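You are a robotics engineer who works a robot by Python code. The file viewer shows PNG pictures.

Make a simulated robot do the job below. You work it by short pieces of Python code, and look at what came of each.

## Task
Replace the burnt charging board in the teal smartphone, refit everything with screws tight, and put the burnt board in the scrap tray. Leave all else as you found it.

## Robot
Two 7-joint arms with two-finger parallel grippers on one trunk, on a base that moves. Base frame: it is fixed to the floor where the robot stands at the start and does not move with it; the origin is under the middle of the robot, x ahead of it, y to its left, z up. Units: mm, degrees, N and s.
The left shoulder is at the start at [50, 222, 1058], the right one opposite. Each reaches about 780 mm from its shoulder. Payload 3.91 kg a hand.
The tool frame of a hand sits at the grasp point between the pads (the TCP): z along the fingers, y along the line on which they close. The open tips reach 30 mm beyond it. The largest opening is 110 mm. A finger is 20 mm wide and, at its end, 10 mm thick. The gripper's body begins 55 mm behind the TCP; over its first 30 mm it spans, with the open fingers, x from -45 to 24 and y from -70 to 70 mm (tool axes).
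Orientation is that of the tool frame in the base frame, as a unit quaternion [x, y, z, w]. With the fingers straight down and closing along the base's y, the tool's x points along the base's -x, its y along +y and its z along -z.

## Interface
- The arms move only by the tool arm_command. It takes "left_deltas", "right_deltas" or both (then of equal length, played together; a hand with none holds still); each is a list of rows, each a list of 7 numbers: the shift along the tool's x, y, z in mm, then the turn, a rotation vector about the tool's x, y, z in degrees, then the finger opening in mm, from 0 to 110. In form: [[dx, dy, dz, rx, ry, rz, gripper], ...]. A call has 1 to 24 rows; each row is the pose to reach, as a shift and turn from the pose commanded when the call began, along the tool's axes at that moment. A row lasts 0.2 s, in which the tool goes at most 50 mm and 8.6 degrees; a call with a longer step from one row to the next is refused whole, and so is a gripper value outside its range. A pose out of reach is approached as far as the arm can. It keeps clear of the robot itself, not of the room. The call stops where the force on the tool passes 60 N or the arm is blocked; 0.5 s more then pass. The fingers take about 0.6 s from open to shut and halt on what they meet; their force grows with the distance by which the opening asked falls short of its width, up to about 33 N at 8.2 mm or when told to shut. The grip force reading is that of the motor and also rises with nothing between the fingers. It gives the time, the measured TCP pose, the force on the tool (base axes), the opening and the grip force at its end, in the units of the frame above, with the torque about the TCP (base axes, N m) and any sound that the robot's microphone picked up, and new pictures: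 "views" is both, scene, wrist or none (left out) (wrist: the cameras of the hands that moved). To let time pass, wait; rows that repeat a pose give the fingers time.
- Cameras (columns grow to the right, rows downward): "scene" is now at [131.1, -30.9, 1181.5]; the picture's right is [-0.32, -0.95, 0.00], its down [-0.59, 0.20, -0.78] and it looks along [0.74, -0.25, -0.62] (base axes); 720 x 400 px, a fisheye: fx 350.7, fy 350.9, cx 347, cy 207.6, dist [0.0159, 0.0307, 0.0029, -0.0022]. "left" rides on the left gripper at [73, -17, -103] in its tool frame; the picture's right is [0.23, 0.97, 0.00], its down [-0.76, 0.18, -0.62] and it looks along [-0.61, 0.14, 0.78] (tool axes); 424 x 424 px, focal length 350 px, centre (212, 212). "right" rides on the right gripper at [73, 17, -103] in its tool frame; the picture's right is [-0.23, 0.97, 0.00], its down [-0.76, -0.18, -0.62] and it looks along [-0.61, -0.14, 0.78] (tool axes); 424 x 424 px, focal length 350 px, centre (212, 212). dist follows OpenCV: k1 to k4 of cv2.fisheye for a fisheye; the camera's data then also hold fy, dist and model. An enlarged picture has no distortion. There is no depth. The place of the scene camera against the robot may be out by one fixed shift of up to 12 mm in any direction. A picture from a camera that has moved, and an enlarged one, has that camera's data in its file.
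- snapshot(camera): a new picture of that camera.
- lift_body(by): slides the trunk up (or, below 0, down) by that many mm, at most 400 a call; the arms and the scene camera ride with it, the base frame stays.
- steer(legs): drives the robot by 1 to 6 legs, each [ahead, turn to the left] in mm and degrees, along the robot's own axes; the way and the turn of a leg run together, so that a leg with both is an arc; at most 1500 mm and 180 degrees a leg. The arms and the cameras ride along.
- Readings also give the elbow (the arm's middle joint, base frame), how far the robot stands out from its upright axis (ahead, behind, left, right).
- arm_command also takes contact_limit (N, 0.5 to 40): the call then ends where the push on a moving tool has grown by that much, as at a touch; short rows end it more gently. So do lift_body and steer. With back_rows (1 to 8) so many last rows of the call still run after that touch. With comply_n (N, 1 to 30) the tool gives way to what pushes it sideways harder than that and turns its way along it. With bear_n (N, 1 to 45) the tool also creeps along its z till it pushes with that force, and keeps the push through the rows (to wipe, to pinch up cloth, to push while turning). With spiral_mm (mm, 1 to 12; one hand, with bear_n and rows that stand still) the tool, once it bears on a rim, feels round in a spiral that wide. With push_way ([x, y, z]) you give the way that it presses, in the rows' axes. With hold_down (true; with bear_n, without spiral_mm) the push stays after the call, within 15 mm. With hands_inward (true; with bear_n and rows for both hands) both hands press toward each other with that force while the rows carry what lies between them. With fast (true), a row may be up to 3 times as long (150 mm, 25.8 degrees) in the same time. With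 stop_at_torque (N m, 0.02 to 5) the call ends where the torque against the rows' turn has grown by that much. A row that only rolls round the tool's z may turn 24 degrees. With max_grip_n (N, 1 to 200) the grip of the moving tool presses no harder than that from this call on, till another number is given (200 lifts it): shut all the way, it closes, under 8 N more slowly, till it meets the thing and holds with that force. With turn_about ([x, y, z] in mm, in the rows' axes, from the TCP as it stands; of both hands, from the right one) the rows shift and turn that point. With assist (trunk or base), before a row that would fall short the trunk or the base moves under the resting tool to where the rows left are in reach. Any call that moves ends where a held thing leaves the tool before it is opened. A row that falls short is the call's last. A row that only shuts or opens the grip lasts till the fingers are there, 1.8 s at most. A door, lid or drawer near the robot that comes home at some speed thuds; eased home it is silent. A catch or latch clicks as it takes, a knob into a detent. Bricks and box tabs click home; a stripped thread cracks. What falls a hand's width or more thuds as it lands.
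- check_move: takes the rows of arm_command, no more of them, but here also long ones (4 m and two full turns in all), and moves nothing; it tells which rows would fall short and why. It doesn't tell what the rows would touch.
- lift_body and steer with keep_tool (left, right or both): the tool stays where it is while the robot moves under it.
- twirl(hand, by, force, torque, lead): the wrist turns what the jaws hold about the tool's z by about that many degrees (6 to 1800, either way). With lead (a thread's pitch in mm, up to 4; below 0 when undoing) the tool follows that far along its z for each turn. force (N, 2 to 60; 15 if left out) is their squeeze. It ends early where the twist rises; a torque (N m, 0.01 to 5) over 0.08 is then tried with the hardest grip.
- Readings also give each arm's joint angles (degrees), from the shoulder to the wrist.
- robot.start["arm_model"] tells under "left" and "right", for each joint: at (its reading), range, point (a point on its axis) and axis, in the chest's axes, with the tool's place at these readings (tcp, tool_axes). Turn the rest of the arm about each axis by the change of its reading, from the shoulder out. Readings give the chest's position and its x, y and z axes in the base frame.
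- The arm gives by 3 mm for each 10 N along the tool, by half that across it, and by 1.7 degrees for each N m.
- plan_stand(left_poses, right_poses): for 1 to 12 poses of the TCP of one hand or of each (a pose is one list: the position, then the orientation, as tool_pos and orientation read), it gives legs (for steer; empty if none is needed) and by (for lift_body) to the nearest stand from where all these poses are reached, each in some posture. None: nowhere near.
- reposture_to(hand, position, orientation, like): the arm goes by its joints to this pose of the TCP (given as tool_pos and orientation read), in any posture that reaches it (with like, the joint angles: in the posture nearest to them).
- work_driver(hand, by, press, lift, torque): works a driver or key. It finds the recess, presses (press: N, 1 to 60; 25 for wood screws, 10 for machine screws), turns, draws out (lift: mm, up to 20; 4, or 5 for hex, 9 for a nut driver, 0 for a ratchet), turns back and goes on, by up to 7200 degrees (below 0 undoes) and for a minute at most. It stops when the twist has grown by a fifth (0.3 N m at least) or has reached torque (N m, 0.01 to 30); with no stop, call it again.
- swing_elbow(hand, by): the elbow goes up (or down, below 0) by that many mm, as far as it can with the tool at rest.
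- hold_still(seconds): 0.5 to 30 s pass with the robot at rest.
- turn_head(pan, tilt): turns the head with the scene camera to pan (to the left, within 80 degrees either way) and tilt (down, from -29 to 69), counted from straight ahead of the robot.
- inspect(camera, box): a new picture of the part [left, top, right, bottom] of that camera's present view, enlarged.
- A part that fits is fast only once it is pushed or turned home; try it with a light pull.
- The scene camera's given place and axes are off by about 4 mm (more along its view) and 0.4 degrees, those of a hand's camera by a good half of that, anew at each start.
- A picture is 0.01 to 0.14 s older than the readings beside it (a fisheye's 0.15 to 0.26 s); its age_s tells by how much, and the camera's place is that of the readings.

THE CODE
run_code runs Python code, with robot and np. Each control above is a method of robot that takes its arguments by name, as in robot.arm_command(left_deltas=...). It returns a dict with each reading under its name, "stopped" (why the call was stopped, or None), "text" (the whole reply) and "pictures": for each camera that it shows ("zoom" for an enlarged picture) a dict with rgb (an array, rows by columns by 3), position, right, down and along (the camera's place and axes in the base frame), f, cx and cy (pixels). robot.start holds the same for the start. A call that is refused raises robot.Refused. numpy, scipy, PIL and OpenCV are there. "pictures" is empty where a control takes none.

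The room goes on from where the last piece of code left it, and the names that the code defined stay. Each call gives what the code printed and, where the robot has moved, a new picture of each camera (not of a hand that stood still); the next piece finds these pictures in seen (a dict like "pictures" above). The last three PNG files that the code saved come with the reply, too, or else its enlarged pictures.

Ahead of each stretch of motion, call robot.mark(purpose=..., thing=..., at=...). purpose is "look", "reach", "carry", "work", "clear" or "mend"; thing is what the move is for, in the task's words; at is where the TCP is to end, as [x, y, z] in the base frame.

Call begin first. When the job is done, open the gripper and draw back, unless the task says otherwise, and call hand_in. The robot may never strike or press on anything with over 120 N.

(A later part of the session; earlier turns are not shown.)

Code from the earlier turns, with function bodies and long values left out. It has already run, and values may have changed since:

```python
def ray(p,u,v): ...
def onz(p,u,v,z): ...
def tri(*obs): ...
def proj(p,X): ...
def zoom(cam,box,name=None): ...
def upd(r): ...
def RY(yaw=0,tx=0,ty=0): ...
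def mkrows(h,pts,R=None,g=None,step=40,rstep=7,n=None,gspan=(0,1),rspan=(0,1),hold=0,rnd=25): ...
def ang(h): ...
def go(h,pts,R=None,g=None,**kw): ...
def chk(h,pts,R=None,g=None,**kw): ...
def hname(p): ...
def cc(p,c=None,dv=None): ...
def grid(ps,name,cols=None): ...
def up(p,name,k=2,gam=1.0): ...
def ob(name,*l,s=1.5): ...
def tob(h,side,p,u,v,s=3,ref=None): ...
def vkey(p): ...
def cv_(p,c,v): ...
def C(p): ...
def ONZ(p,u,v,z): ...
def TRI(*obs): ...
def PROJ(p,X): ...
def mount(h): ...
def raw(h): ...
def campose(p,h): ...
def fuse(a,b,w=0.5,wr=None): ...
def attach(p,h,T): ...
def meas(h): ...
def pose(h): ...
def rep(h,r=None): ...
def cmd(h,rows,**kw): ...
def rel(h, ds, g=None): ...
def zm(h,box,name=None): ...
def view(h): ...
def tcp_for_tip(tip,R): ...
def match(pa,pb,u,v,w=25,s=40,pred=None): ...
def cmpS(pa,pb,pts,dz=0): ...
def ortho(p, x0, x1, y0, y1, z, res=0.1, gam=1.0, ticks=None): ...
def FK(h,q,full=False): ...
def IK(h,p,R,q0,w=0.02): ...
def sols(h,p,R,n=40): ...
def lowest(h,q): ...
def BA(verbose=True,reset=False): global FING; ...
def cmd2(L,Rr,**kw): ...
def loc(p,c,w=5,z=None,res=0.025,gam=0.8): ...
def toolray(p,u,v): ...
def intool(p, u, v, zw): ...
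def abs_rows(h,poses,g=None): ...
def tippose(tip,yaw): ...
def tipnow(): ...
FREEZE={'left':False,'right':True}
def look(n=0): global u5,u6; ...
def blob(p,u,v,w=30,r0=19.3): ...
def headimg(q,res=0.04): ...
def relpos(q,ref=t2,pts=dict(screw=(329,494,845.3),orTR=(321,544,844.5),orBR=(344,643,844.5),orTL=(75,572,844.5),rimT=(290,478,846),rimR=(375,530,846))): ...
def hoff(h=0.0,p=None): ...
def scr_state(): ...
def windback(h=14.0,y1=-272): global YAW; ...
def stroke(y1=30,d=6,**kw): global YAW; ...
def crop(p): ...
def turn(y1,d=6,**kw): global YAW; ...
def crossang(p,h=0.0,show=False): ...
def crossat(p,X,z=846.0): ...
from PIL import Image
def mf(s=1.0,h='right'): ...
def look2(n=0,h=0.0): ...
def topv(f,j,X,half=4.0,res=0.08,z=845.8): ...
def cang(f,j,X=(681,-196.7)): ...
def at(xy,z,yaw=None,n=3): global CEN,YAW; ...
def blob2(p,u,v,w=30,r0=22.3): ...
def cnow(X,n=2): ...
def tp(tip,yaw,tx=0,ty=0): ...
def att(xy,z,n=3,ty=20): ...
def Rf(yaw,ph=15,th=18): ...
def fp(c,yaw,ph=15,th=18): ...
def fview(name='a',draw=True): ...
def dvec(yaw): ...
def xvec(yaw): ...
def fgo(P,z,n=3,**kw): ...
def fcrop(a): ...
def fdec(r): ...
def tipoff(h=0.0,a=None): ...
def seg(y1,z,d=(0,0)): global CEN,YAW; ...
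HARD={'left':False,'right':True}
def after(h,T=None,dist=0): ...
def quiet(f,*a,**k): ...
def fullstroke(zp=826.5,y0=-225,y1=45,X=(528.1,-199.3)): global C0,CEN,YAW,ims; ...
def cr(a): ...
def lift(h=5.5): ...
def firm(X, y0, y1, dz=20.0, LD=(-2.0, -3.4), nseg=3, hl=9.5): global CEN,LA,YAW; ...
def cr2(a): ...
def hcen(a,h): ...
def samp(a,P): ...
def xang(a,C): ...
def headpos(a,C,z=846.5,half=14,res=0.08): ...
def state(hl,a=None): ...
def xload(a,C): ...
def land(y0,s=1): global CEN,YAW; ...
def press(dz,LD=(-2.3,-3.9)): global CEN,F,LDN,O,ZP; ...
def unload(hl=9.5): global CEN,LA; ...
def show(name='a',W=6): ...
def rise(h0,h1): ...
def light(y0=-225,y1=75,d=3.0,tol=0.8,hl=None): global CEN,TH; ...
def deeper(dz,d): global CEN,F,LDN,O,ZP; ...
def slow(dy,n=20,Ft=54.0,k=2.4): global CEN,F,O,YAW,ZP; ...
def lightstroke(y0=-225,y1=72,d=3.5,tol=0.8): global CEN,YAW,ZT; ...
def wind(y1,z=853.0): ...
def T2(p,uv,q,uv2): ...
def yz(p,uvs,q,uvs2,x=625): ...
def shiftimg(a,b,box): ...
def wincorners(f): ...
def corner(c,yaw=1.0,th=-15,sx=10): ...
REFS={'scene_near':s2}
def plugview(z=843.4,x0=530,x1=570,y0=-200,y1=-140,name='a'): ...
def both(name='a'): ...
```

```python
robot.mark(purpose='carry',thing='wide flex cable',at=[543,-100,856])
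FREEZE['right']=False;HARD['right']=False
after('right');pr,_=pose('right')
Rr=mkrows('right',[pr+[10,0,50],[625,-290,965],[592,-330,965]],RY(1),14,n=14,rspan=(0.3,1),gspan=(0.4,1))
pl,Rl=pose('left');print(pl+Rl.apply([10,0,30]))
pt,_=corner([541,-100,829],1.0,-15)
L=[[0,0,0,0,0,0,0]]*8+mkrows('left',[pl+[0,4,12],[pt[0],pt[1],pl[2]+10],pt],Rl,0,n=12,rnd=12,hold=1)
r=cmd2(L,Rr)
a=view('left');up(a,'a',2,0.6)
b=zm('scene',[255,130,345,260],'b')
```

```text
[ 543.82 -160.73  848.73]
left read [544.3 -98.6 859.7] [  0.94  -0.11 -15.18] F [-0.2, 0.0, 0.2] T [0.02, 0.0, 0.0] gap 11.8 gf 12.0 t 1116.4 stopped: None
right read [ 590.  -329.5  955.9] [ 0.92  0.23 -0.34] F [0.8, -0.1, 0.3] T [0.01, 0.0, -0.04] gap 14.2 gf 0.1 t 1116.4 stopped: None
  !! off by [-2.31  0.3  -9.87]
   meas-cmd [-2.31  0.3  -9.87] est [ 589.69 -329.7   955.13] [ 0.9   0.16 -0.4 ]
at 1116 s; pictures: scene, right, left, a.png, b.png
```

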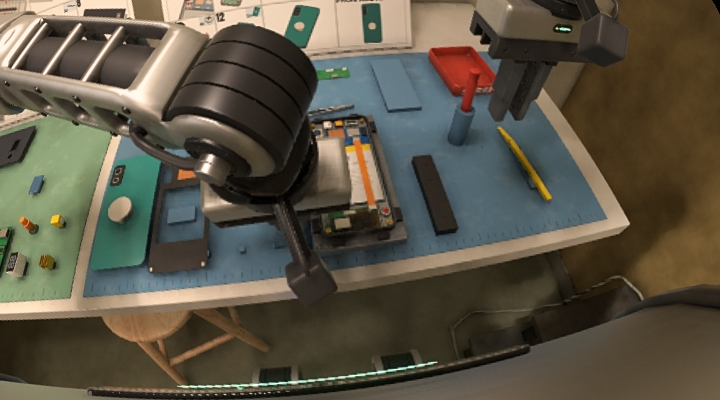

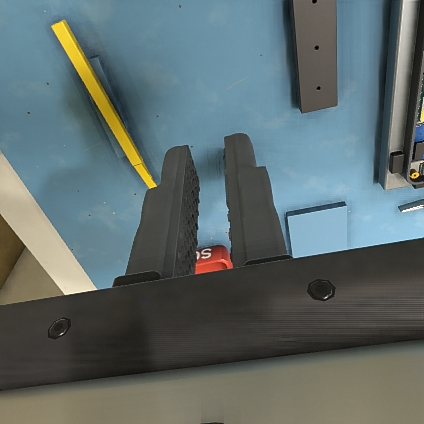

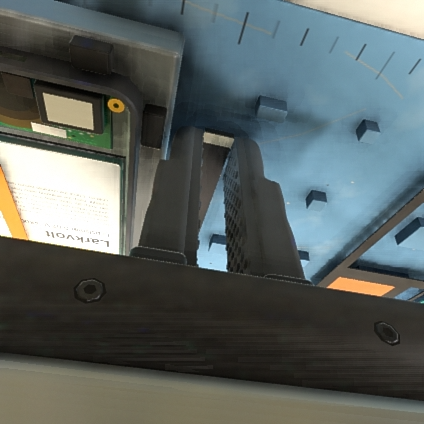

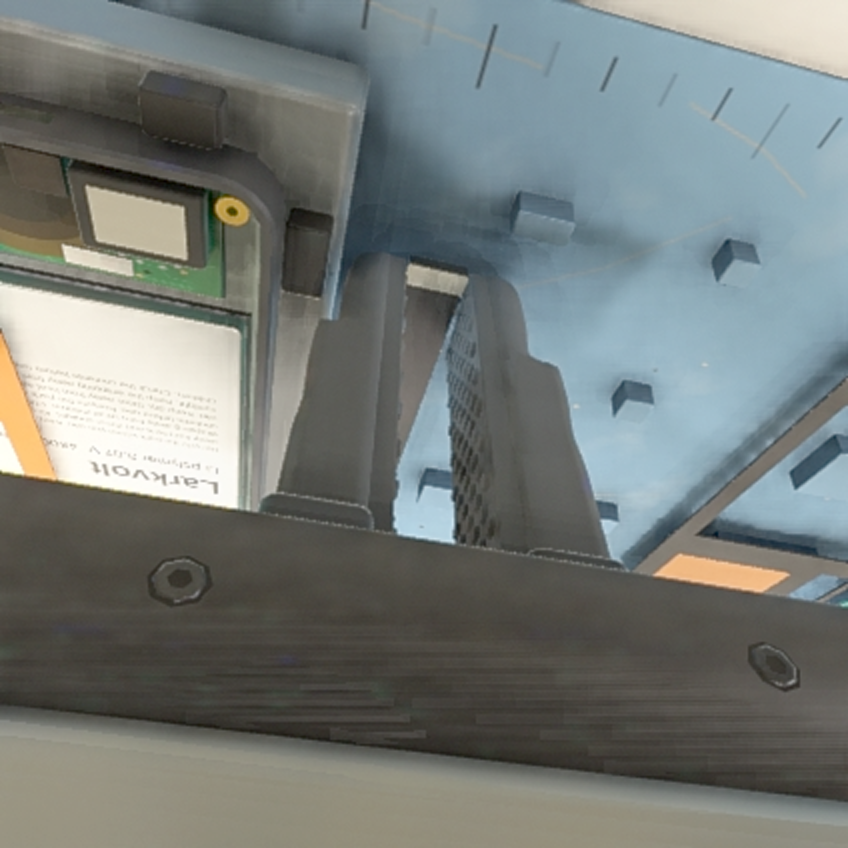

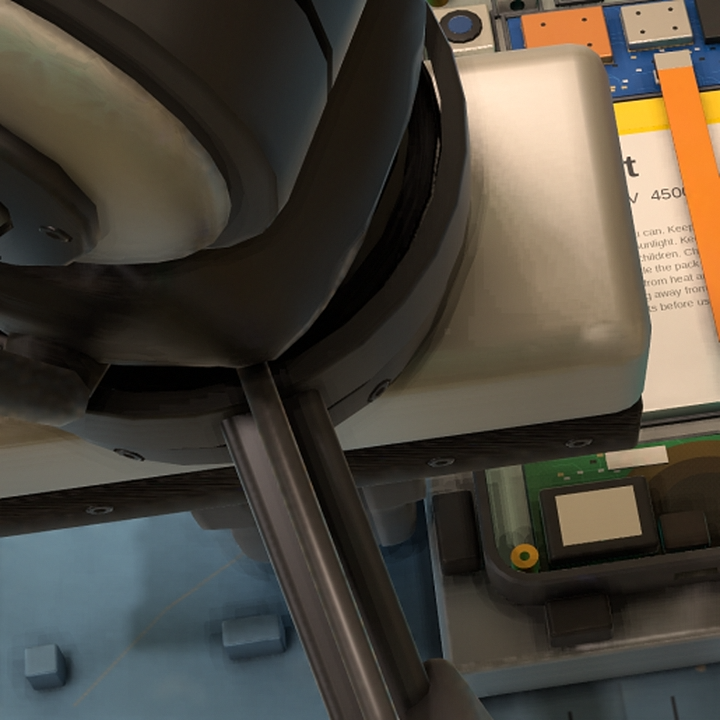

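```python
print(ONZ(a,178,55,838),ONZ(a,167,150,838),ONZ(a,257,117,828.5))
p,R=pose('left')
rows=rel('left',[[0,1,-2.5],[0,1.5,-4.5],[0,1.5,-5.5],[0,1.5,-6.2],[0,1.5,-6.9],[0,1.5,-7.6],[0,1.5,-8.3],[0,1.5,-9]],0)
r=cmd('left',rows,contact_limit=2.0)
p,R=pose('left');print('corner',p+R.apply([10,0,30]))
a=zm('left',[150,80,300,230]);up(a,'a',2,0.6)
```

```text
[ 508.36 -120.89  838.  ] [ 547.72 -118.88  838.  ] [529.97 -88.16 828.5 ]
left read [543.6 -97.9 854.3] [  0.94  -0.11 -15.18] F [-0.4, 0.4, -0.7] T [0.02, 0.0, 0.05] gap 11.8 gf 12.0 t 1118.1 stopped: stopped in row 6 (left hand): the force on the tool changed by as much as was asked; the commanded pose now lies on the row's line, as far along as the tool got
   > stopped in row 6 (left hand): the force on the tool changed by as much as was asked; the commanded pose now lies on the row's line, as far along as the tool got
   est [544.19 -98.15 854.56]
corner [542.4  -98.36 822.99]
at 1118 s; pictures: scene, left, a.png
```

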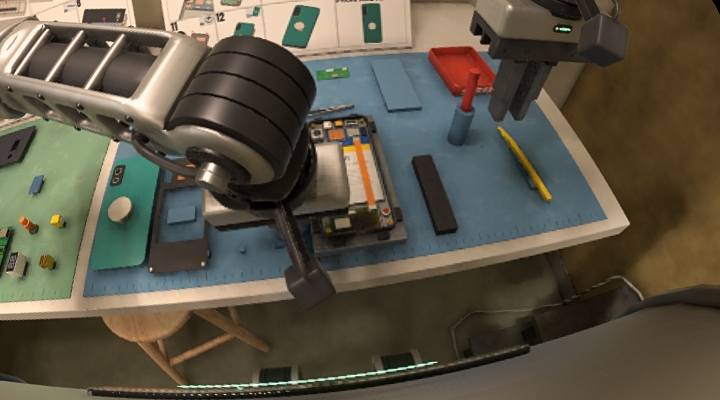

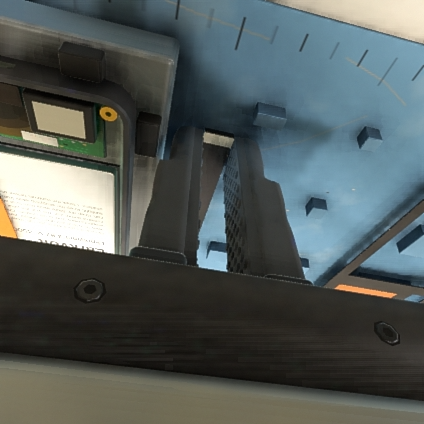

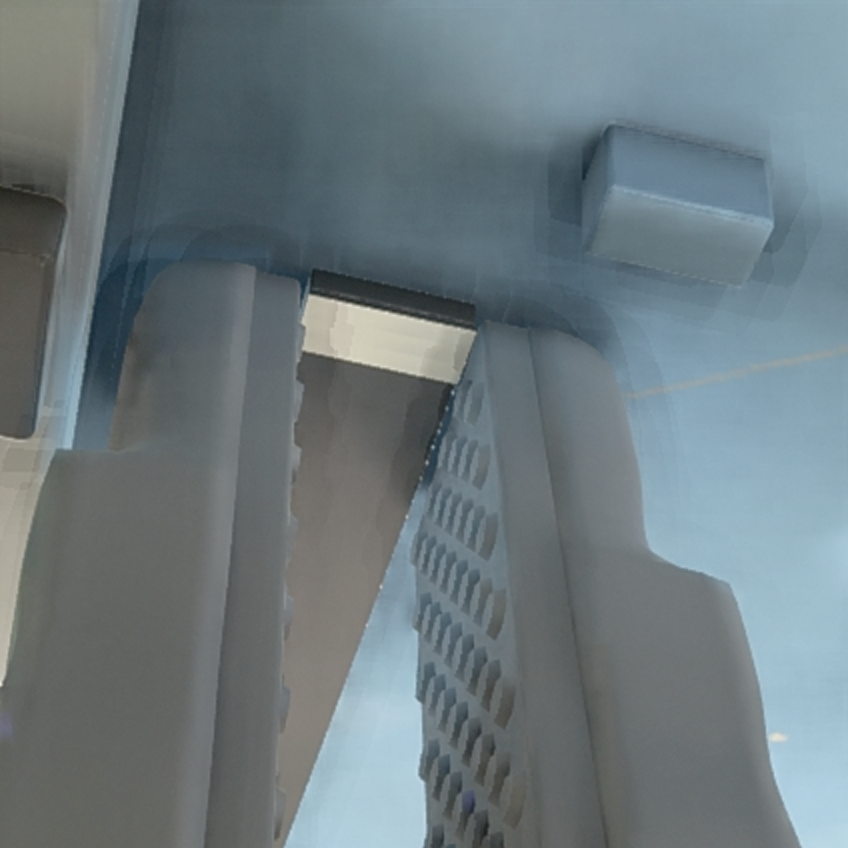

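```python
BLACK_PUT=pose('left')
robot.mark(purpose='reach',thing='narrow flex cable',at=[548.3,-185.6,874])
p,R=pose('left')
r=cmd('left',rel('left',[[0,0,0],[0,0,0.3],[0,0,2]],[15.6,15.6,15.6]))
FREEZE['left']=False;HARD['left']=False
pt,Rt=corner([546.4,-185.6,847.5],1.0,-15)
rows=mkrows('left',[p+[0,0,36],pt+[0,0,10],pt],Rt,12.4,n=10,rnd=14,hold=1,gspan=(0.3,0.35))
r=cmd('left',rows)
def pv(yc,z=843.4,name='a',x0=530,x1=565):
    a=zm('left',[160,80,280,170]);Image.fromarray(ortho(a,x0,x1,yc-25,yc+25,z,0.06,0.6,5)).save(name+'.png');return a
a=pv(-185);b=zm('scene',[330,185,400,240],'b')
```

```text
left read [542.6 -98.8 855.4] [  0.94  -0.11 -15.18] F [0.6, -0.1, 0.2] T [0.0, 0.0, 0.0] gap 15.7 gf 0.1 t 1119.4 stopped: None
left read [ 546.5 -187.   877.7] [  0.94  -0.11 -15.18] F [-0.6, -0.2, -0.6] T [-0.02, 0.03, 0.0] gap 12.6 gf 0.1 t 1121.8 stopped: None
   meas-cmd [-1.13 -1.5  -0.99] est [ 547.71 -186.2   878.55] [  1.    -0.03 -15.1 ]
at 1122 s; pictures: scene, left, a.png, b.png
```

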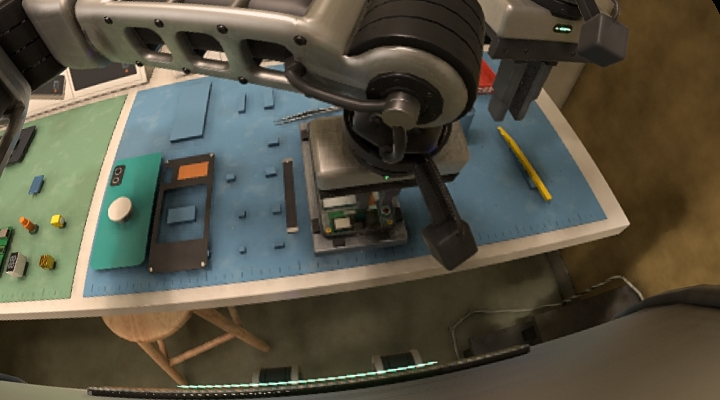

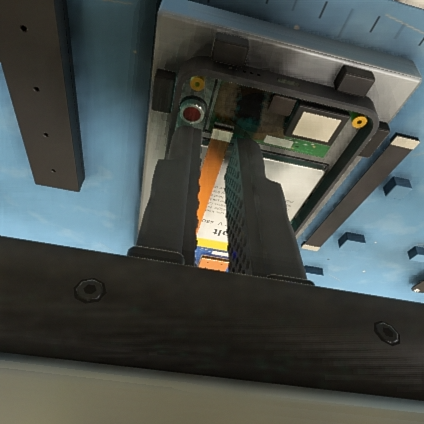

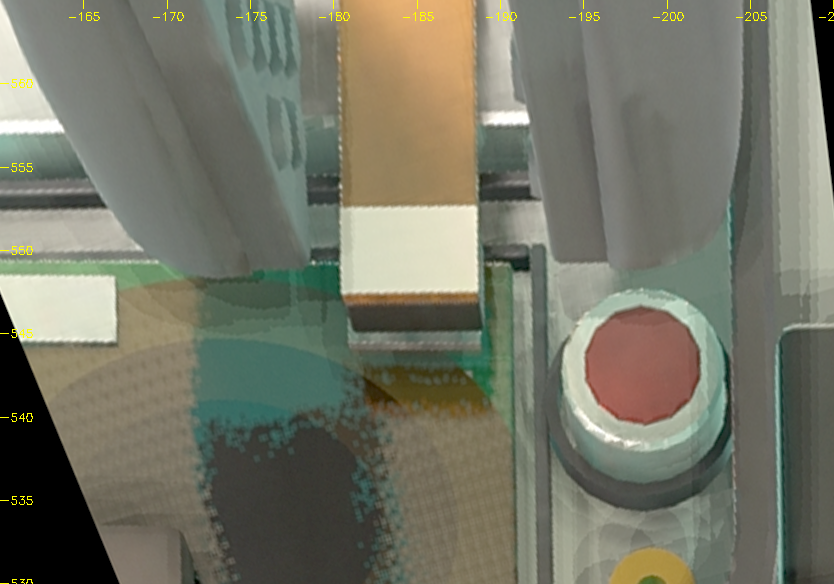

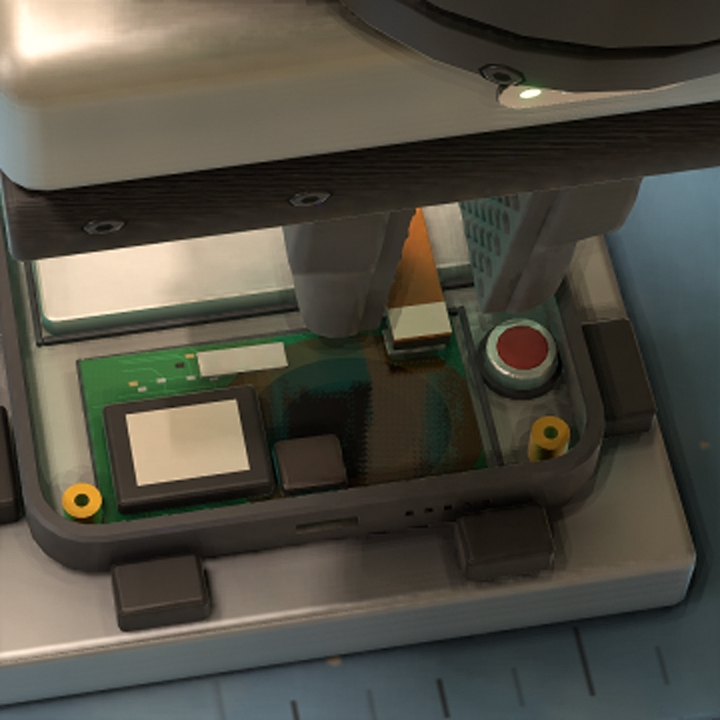

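```python
FREEZE['left']=True;HARD['left']=True
pt,Rt=corner([546.9,-184.6,842.6],1.0,-15)
r=cmd('left',abs_rows('left',[(pt+[0,0,z],Rt) for z in (3.5,2,1,0,0)]),contact_limit=2.5)
a=pv(-185);b=zm('scene',[345,195,395,230],'b')
```

```text
left read [ 548.1 -183.6  872.3] [  1.17  -0.08 -14.71] F [0.3, -0.4, 0.5] T [0.01, 0.02, -0.02] gap 12.6 gf 0.1 t 1123.0 stopped: None
at 1123 s; pictures: scene, left, a.png, b.png
```

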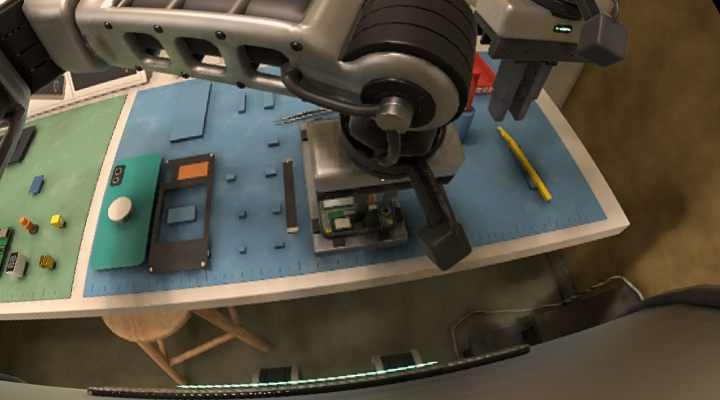

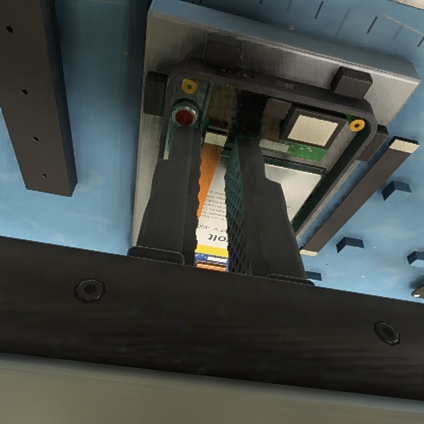

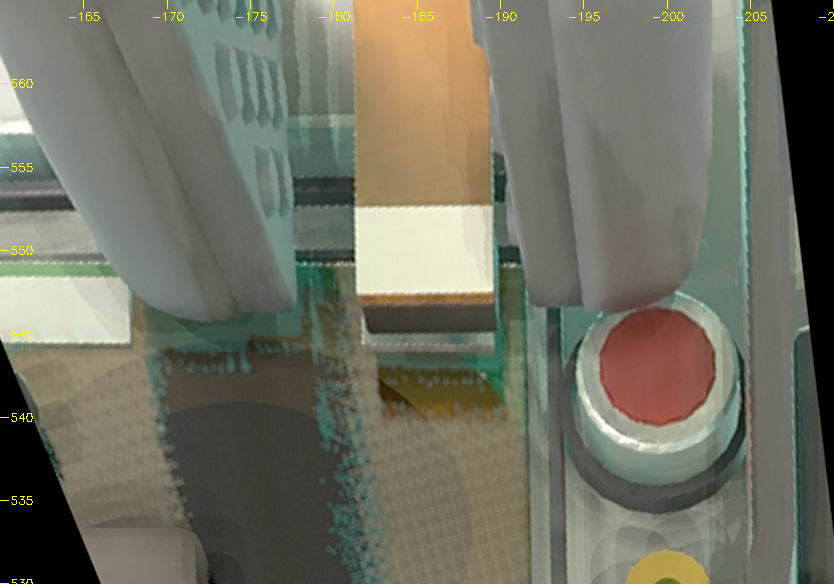

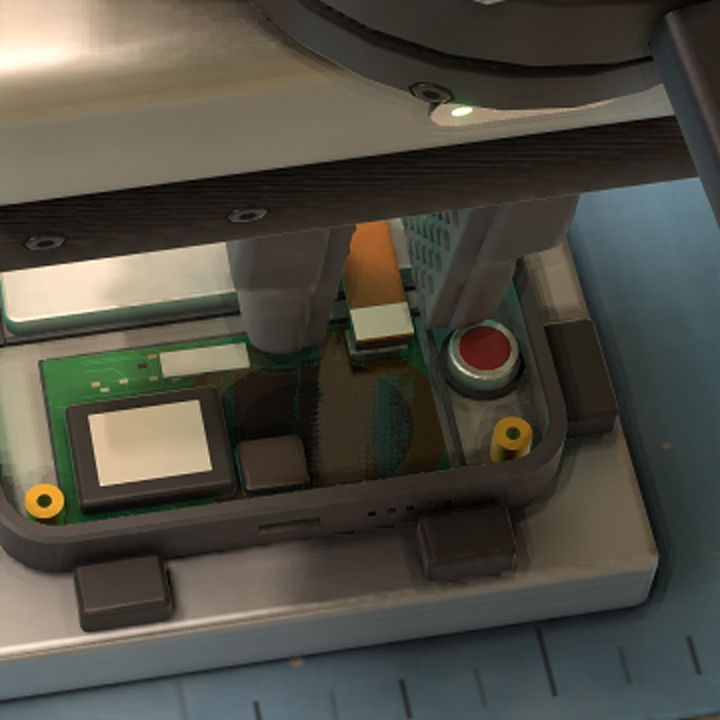

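```python
b=zm('scene',[350,198,390,224])
Image.fromarray(np.vstack([ortho(a,540,556,-205,-165,843.4,0.04,0.6,2),ortho(b,540,556,-205,-165,843.4,0.04,0.5,2)])).save('a.png')
print(C(a)['position'],C(b)['position'])
```

```text
[ 456.49 -202.24  951.44] [ 356.88 -131.52 1153.77]
at 1123 s; pictures: a.png
```

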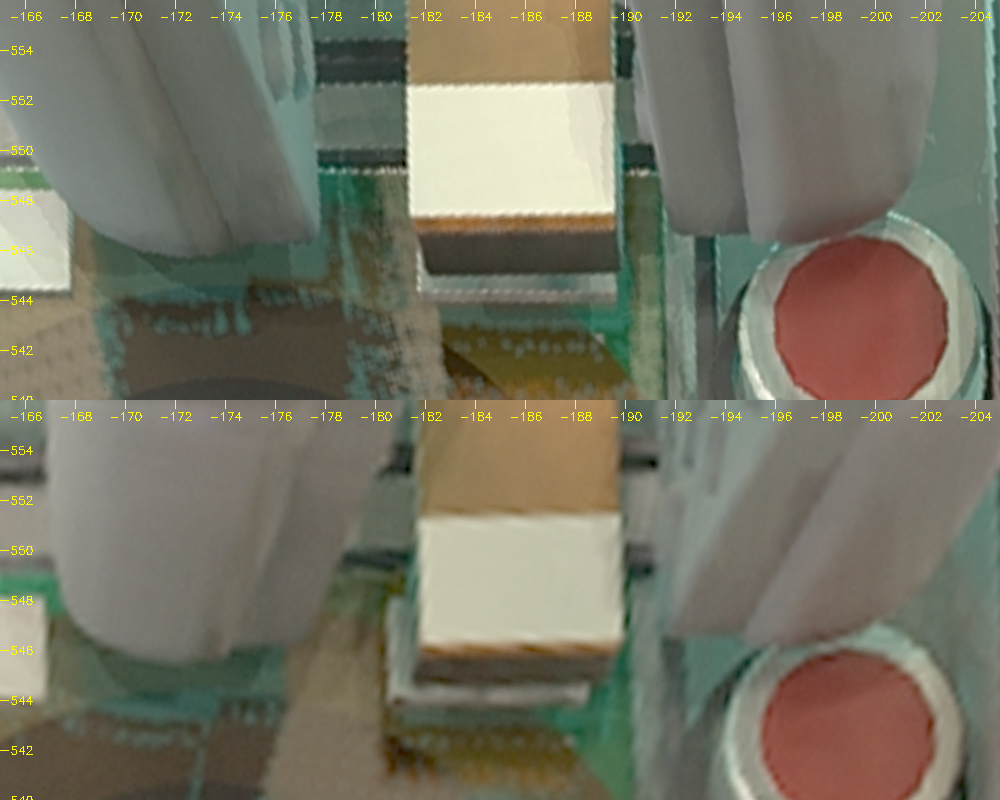

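```python
robot.mark(purpose='carry',thing='narrow flex cable',at=[543,-60,855])
d=[-0.7,-0.8,0.9]
r=cmd('left',rel('left',[d]*6,[12.4,0,0,0,0,0]),max_grip_n=10)
a=pv(-185,name='b')
r=cmd('left',rel('left',[[0,0,1],[0,0,2.5],[0,0,4],[0,0,5],[0,0,5]],0))
a=zm('left',[160,80,280,170]);up(a,'a',2,0.6);b=zm('scene',[335,190,395,230],'c')
```

```text
left read [ 547.1 -185.4  873.8] [  1.17  -0.08 -14.59] F [-0.2, -0.4, 0.4] T [0.0, 0.02, -0.02] gap 7.7 gf 16.6 t 1124.5 stopped: None
   > left_mean force: [0.07, -0.09, 0.03]
   > right_mean force: [0.04, -0.06, 0.01]
left read [ 548.2 -186.6  879.3] [  1.17  -0.08 -14.59] F [0.5, -0.3, 0.1] T [0.0, -0.03, 0.0] gap 7.7 gf 16.6 t 1125.6 stopped: None
at 1126 s; pictures: scene, left, b.png, a.png, c.png
```

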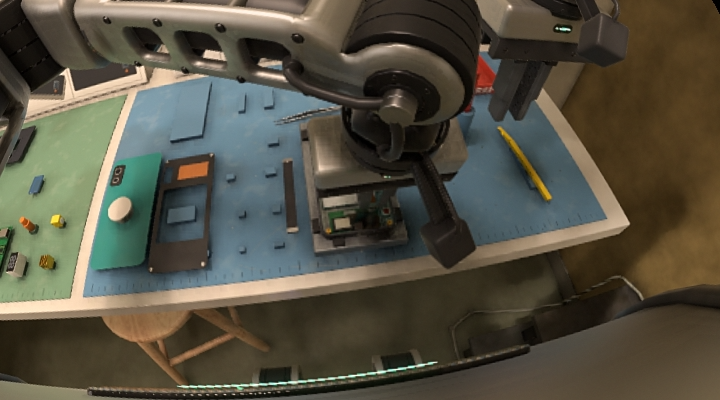

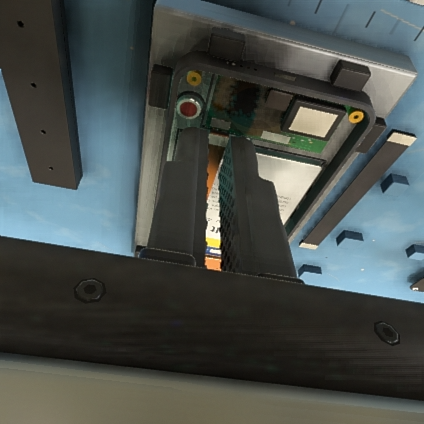

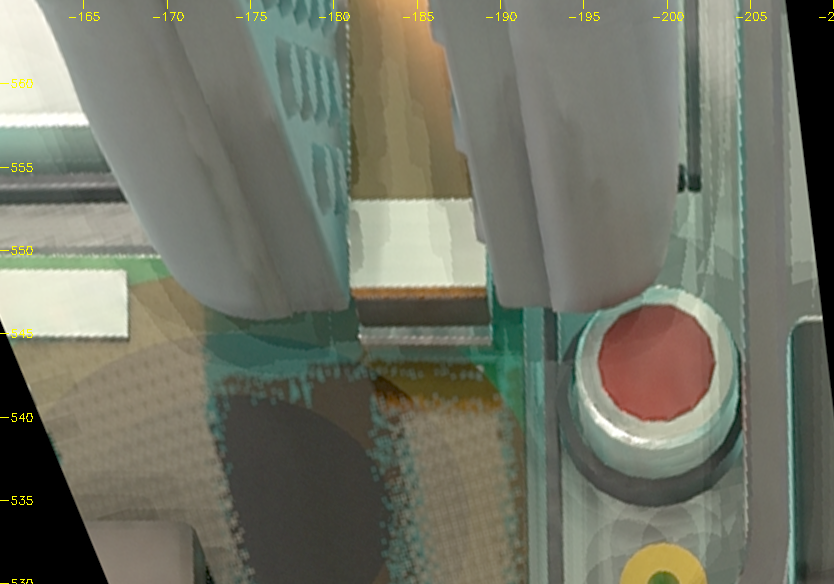

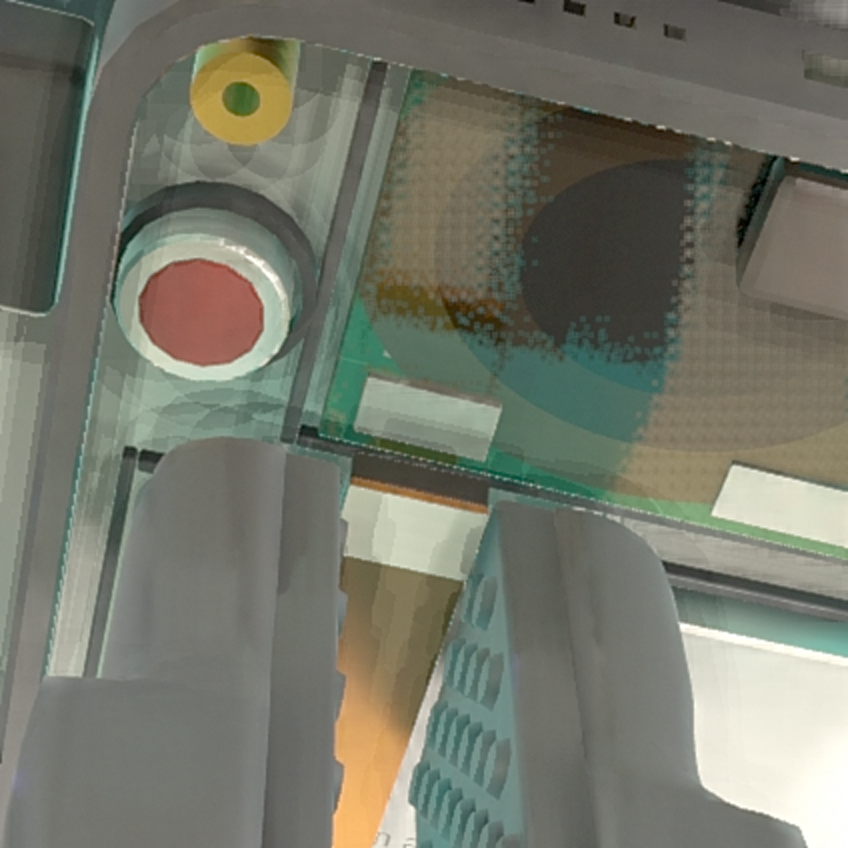

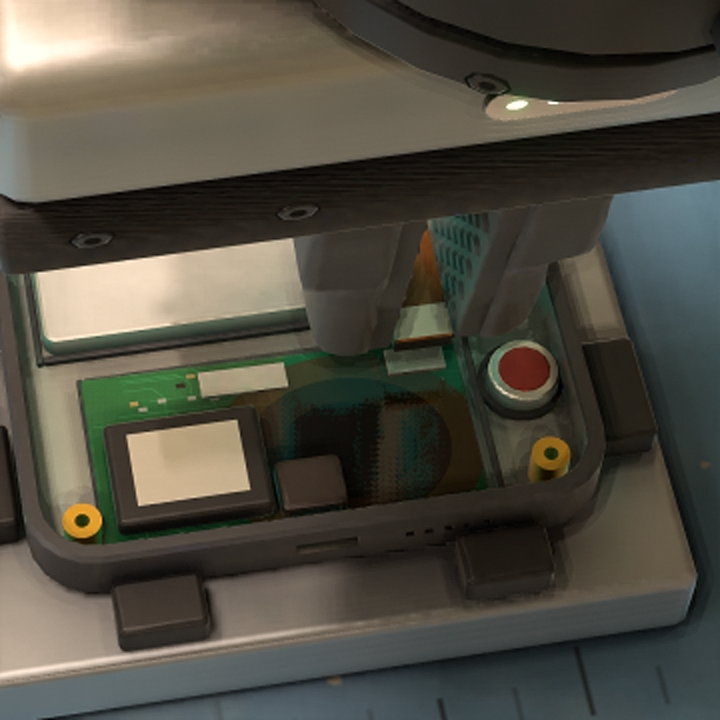

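```python
FREEZE['left']=False;HARD['left']=False
pl,Rl=pose('left')
pt,Rt=corner([540.5,-59.5,827.5],1.0,-15)
r=go('left',[pl+[0,4,12],[pt[0],pt[1],pl[2]+8],pt],Rt,0,n=13,rnd=14,hold=1)
a=view('left');up(a,'a',2,0.6)
FREEZE['left']=True;HARD['left']=True
p,R=pose('left');print(p+R.apply([10,0,30]))
```

```text
left read [541.8 -59.5 859.8] [  0.89   0.23 -14.82] F [0.1, -0.4, -0.6] T [0.0, 0.01, -0.02] gap 7.7 gf 17.1 t 1128.5 stopped: None
   meas-cmd [-0.23  0.23  0.94] est [542.31 -59.24 859.43] [  0.96   0.11 -14.92]
[540.37 -59.35 827.87]
at 1129 s; pictures: scene, left, a.png
```

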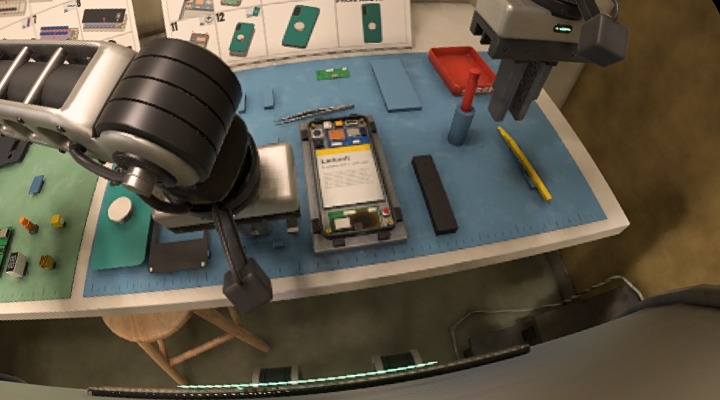

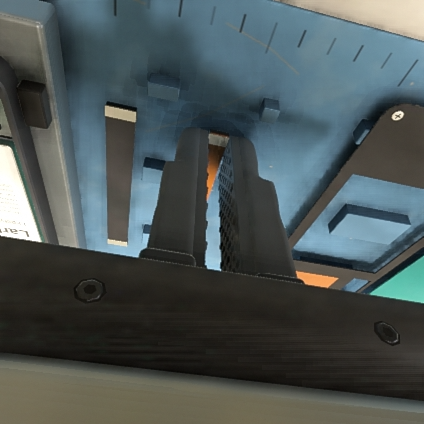

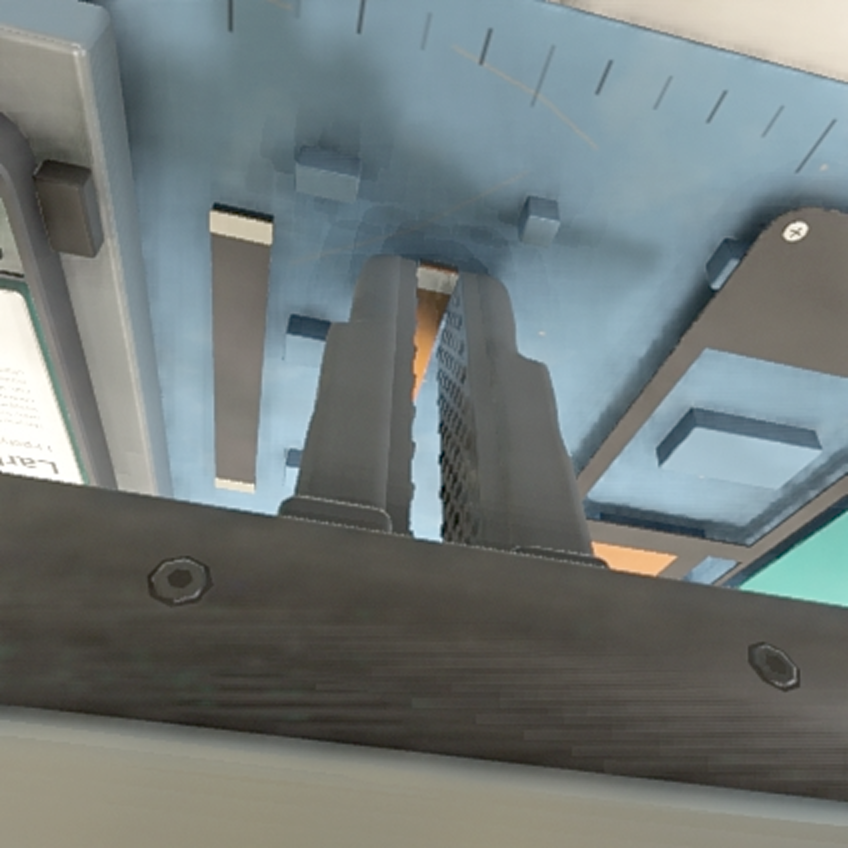

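```python
rows=rel('left',[[0,0,z] for z in (-2,-3.5,-4.3,-5,-5.7,-6.4,-7.1,-7.8)],0)
r=cmd('left',rows,contact_limit=2.0)
p,R=pose('left');print('corner',p+R.apply([10,0,30]));ORANGE_PUT=pose('left')
b=zm('scene',[320,195,395,240],'b')
Image.fromarray(ortho(b,515,560,-210,-125,843.3,0.08,0.6,5)).save('a.png')
c=zm('scene',[310,115,385,165],'c');REFS['scene_far_nocab']=c
```

```text
left read [542.  -58.9 853.5] [  0.89   0.23 -14.82] F [0.1, -0.5, 0.4] T [-0.03, 0.01, -0.05] gap 7.7 gf 16.8 t 1130.2 stopped: stopped in row 6 (left hand): the force on the tool changed by as much as was asked; the commanded pose now lies on the row's line, as far along as the tool got
   > stopped in row 6 (left hand): the force on the tool changed by as much as was asked; the commanded pose now lies on the row's line, as far along as the tool got
   est [542.34 -59.14 853.82]
corner [540.33 -59.17 822.26]
at 1130 s; pictures: scene, left, b.png, a.png, c.png
```

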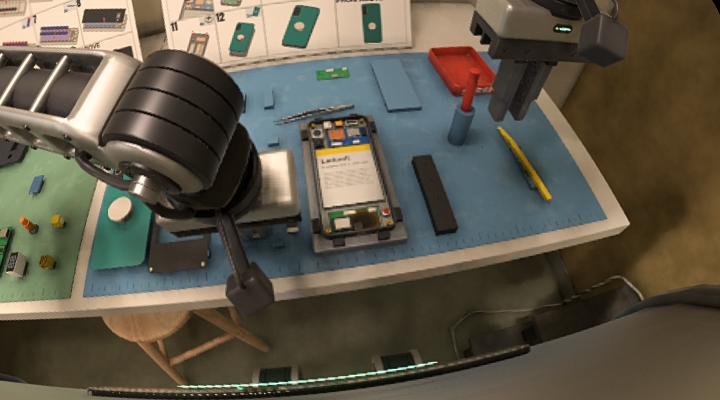

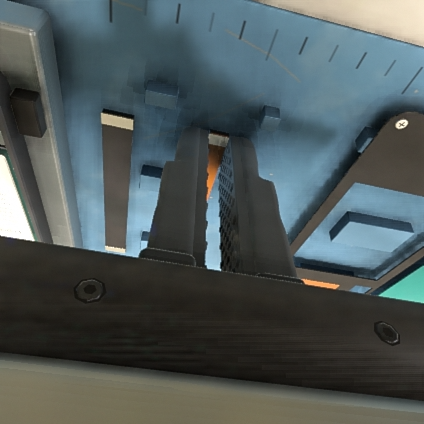

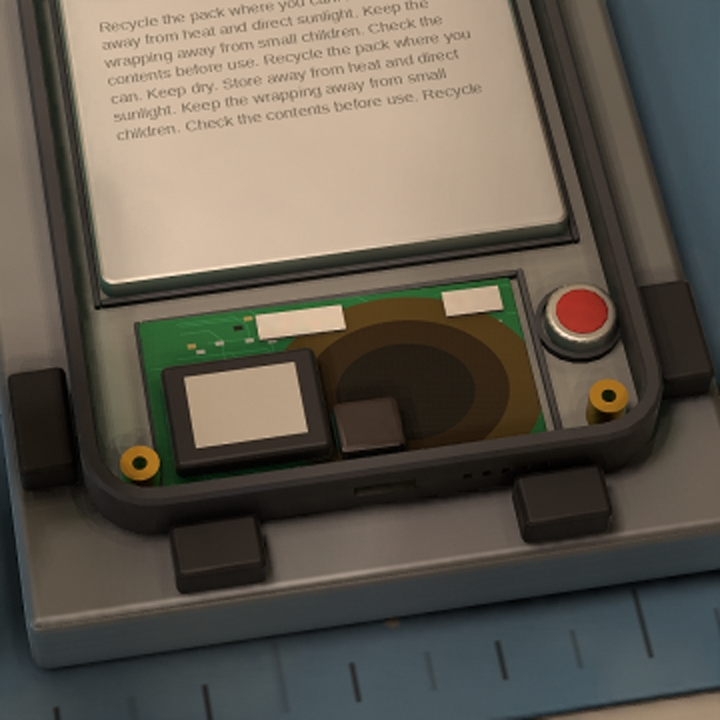

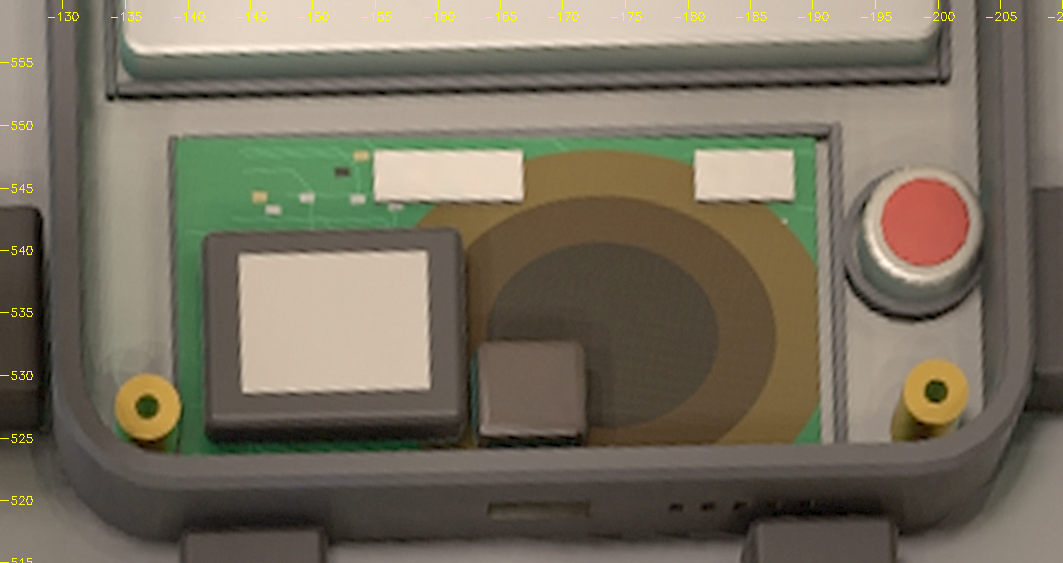

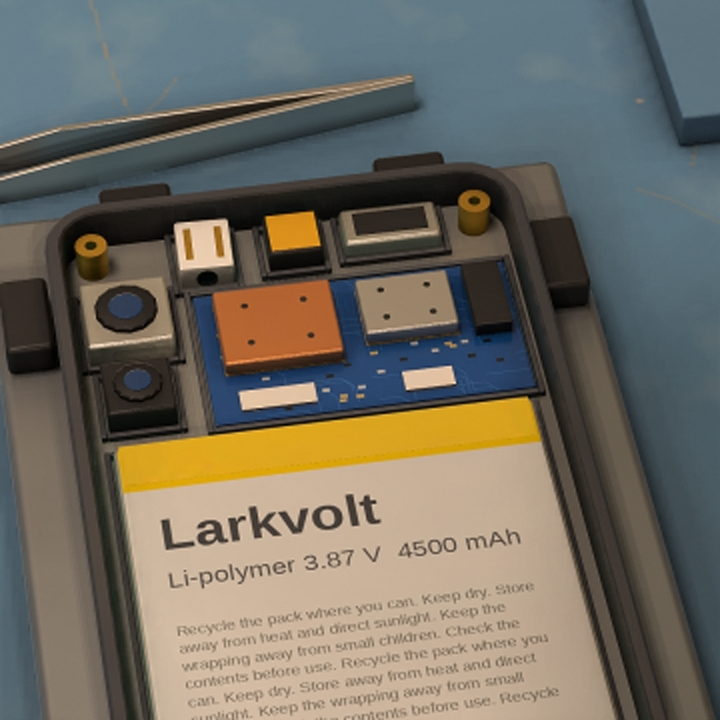

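```python
robot.mark(purpose='reach',thing='speaker',at=[543.5,-156.5,874])
p,R=pose('left')
r=cmd('left',rel('left',[[0,0,0],[0,0,0.3],[0,0,2]],[12,12,12]))
FREEZE['left']=False;HARD['left']=False
pt=np.array([543.5,-156.5,878.5])
rows=mkrows('left',[p+[0,0,36],pt+[0,0,10],pt],RY(1),25.5,n=11,rnd=14,hold=1,gspan=(0.3,0.8),rspan=(0.15,0.85))
r=cmd('left',rows)
def sv(z=844,name='a',x0=518,x1=560,y0=-190,y1=-122):
    a=zm('left',[135,70,305,170]);b=zm('scene',[320,195,385,240])
    Image.fromarray(np.vstack([ortho(a,x0,x1,y0,y1,z,0.08,0.6,5),ortho(b,x0,x1,y0,y1,z,0.08,0.55,5)])).save(name+'.png');return a,b
a,b=sv()
```

```text
left read [541.7 -59.5 855.6] [  0.89   0.23 -14.82] F [0.1, -0.5, -0.3] T [-0.02, 0.02, 0.0] gap 12.3 gf 0.1 t 1131.5 stopped: None
left read [ 543.8 -156.9  877.9] [ 1.03 -0.    0.11] F [-0.4, 0.2, 0.7] T [0.0, 0.01, -0.01] gap 25.3 gf 0.0 t 1134.0 stopped: None
   meas-cmd [ 0.34 -0.38  0.03] est [ 543.67 -156.7   878.51] [1.03 0.01 0.  ]
at 1134 s; pictures: scene, left, a.png
```

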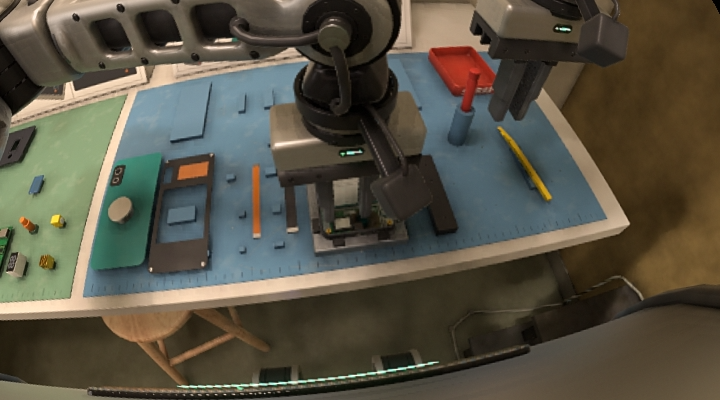

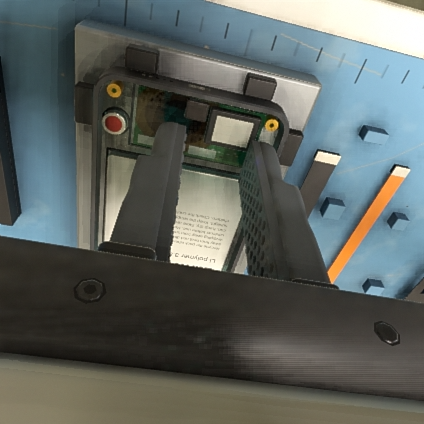

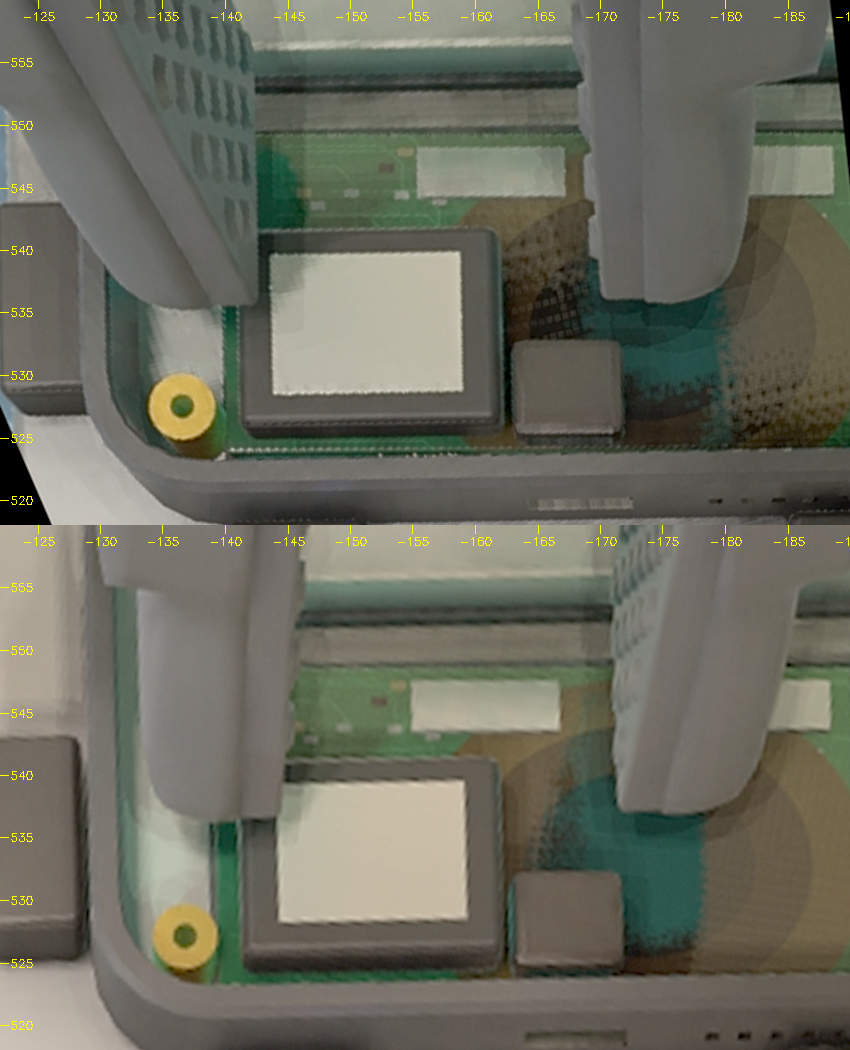

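```python
robot.mark(purpose='work',thing='speaker',at=[542.5,-159.5,874])
FREEZE['left']=True;HARD['left']=True
r=cmd('left',rel('left',[[-1,0,z] for z in (-2,-3.2,-4,-4.7,-5.4,-6.1,-6.8)]),contact_limit=2.0)
r=cmd('left',rel('left',[[0,0,-0.8],[0,-1,-0.9],[0,-2,-1.0],[0,-3,-1.0],[0,-3.2,-1.0],[0,-3.2,-1.0]]))
a,b=sv()
```

```text
left read [ 542.3 -157.   875.2] [ 1.03 -0.    0.11] F [0.0, -1.0, 0.6] T [-0.01, 0.02, 0.0] gap 25.4 gf 0.0 t 1135.7 stopped: stopped in row 6 (left hand): the force on the tool changed by as much as was asked; the commanded pose now lies on the row's line, as far along as the tool got
   > stopped in row 6 (left hand): the force on the tool changed by as much as was asked; the commanded pose now lies on the row's line, as far along as the tool got
   est [ 542.2  -157.25  875.87]
left read [ 542.5 -159.2  874. ] [1.03 0.23 0.  ] F [0.7, 2.6, 4.3] T [0.14, -0.03, -0.04] gap 25.4 gf 1.0 t 1136.9 stopped: None
   > heard: snap
at 1137 s; pictures: scene, left, a.png
```

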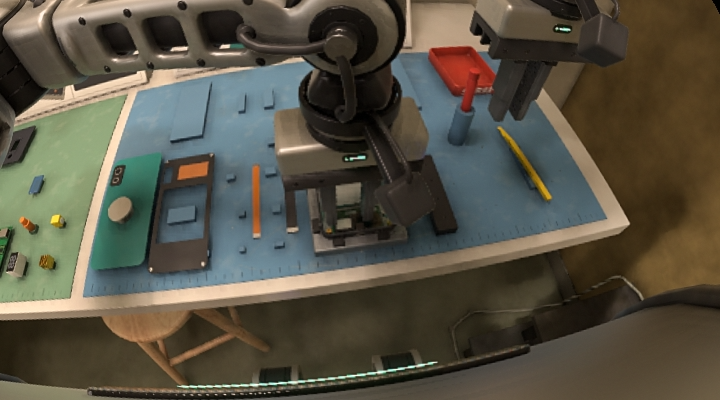

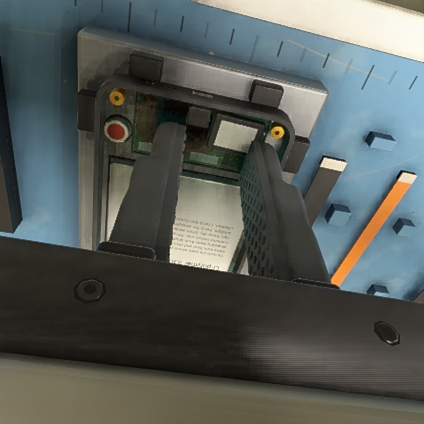

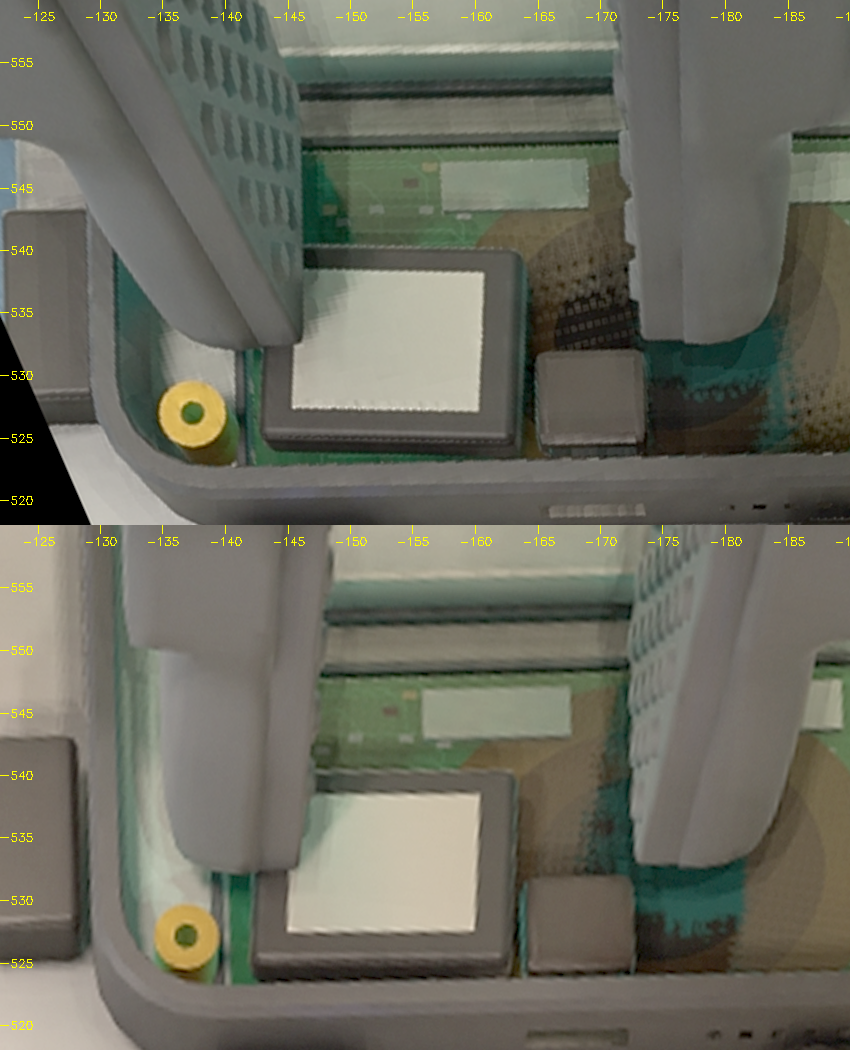

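```python
Image.fromarray(np.vstack([ortho(REFS['scene_near'],518,552,-180,-126,843.4,0.06,0.55,5),ortho(b,518,552,-180,-126,843.4,0.06,0.55,5)])).save('a.png')
```

```text
at 1137 s; pictures: a.png
```

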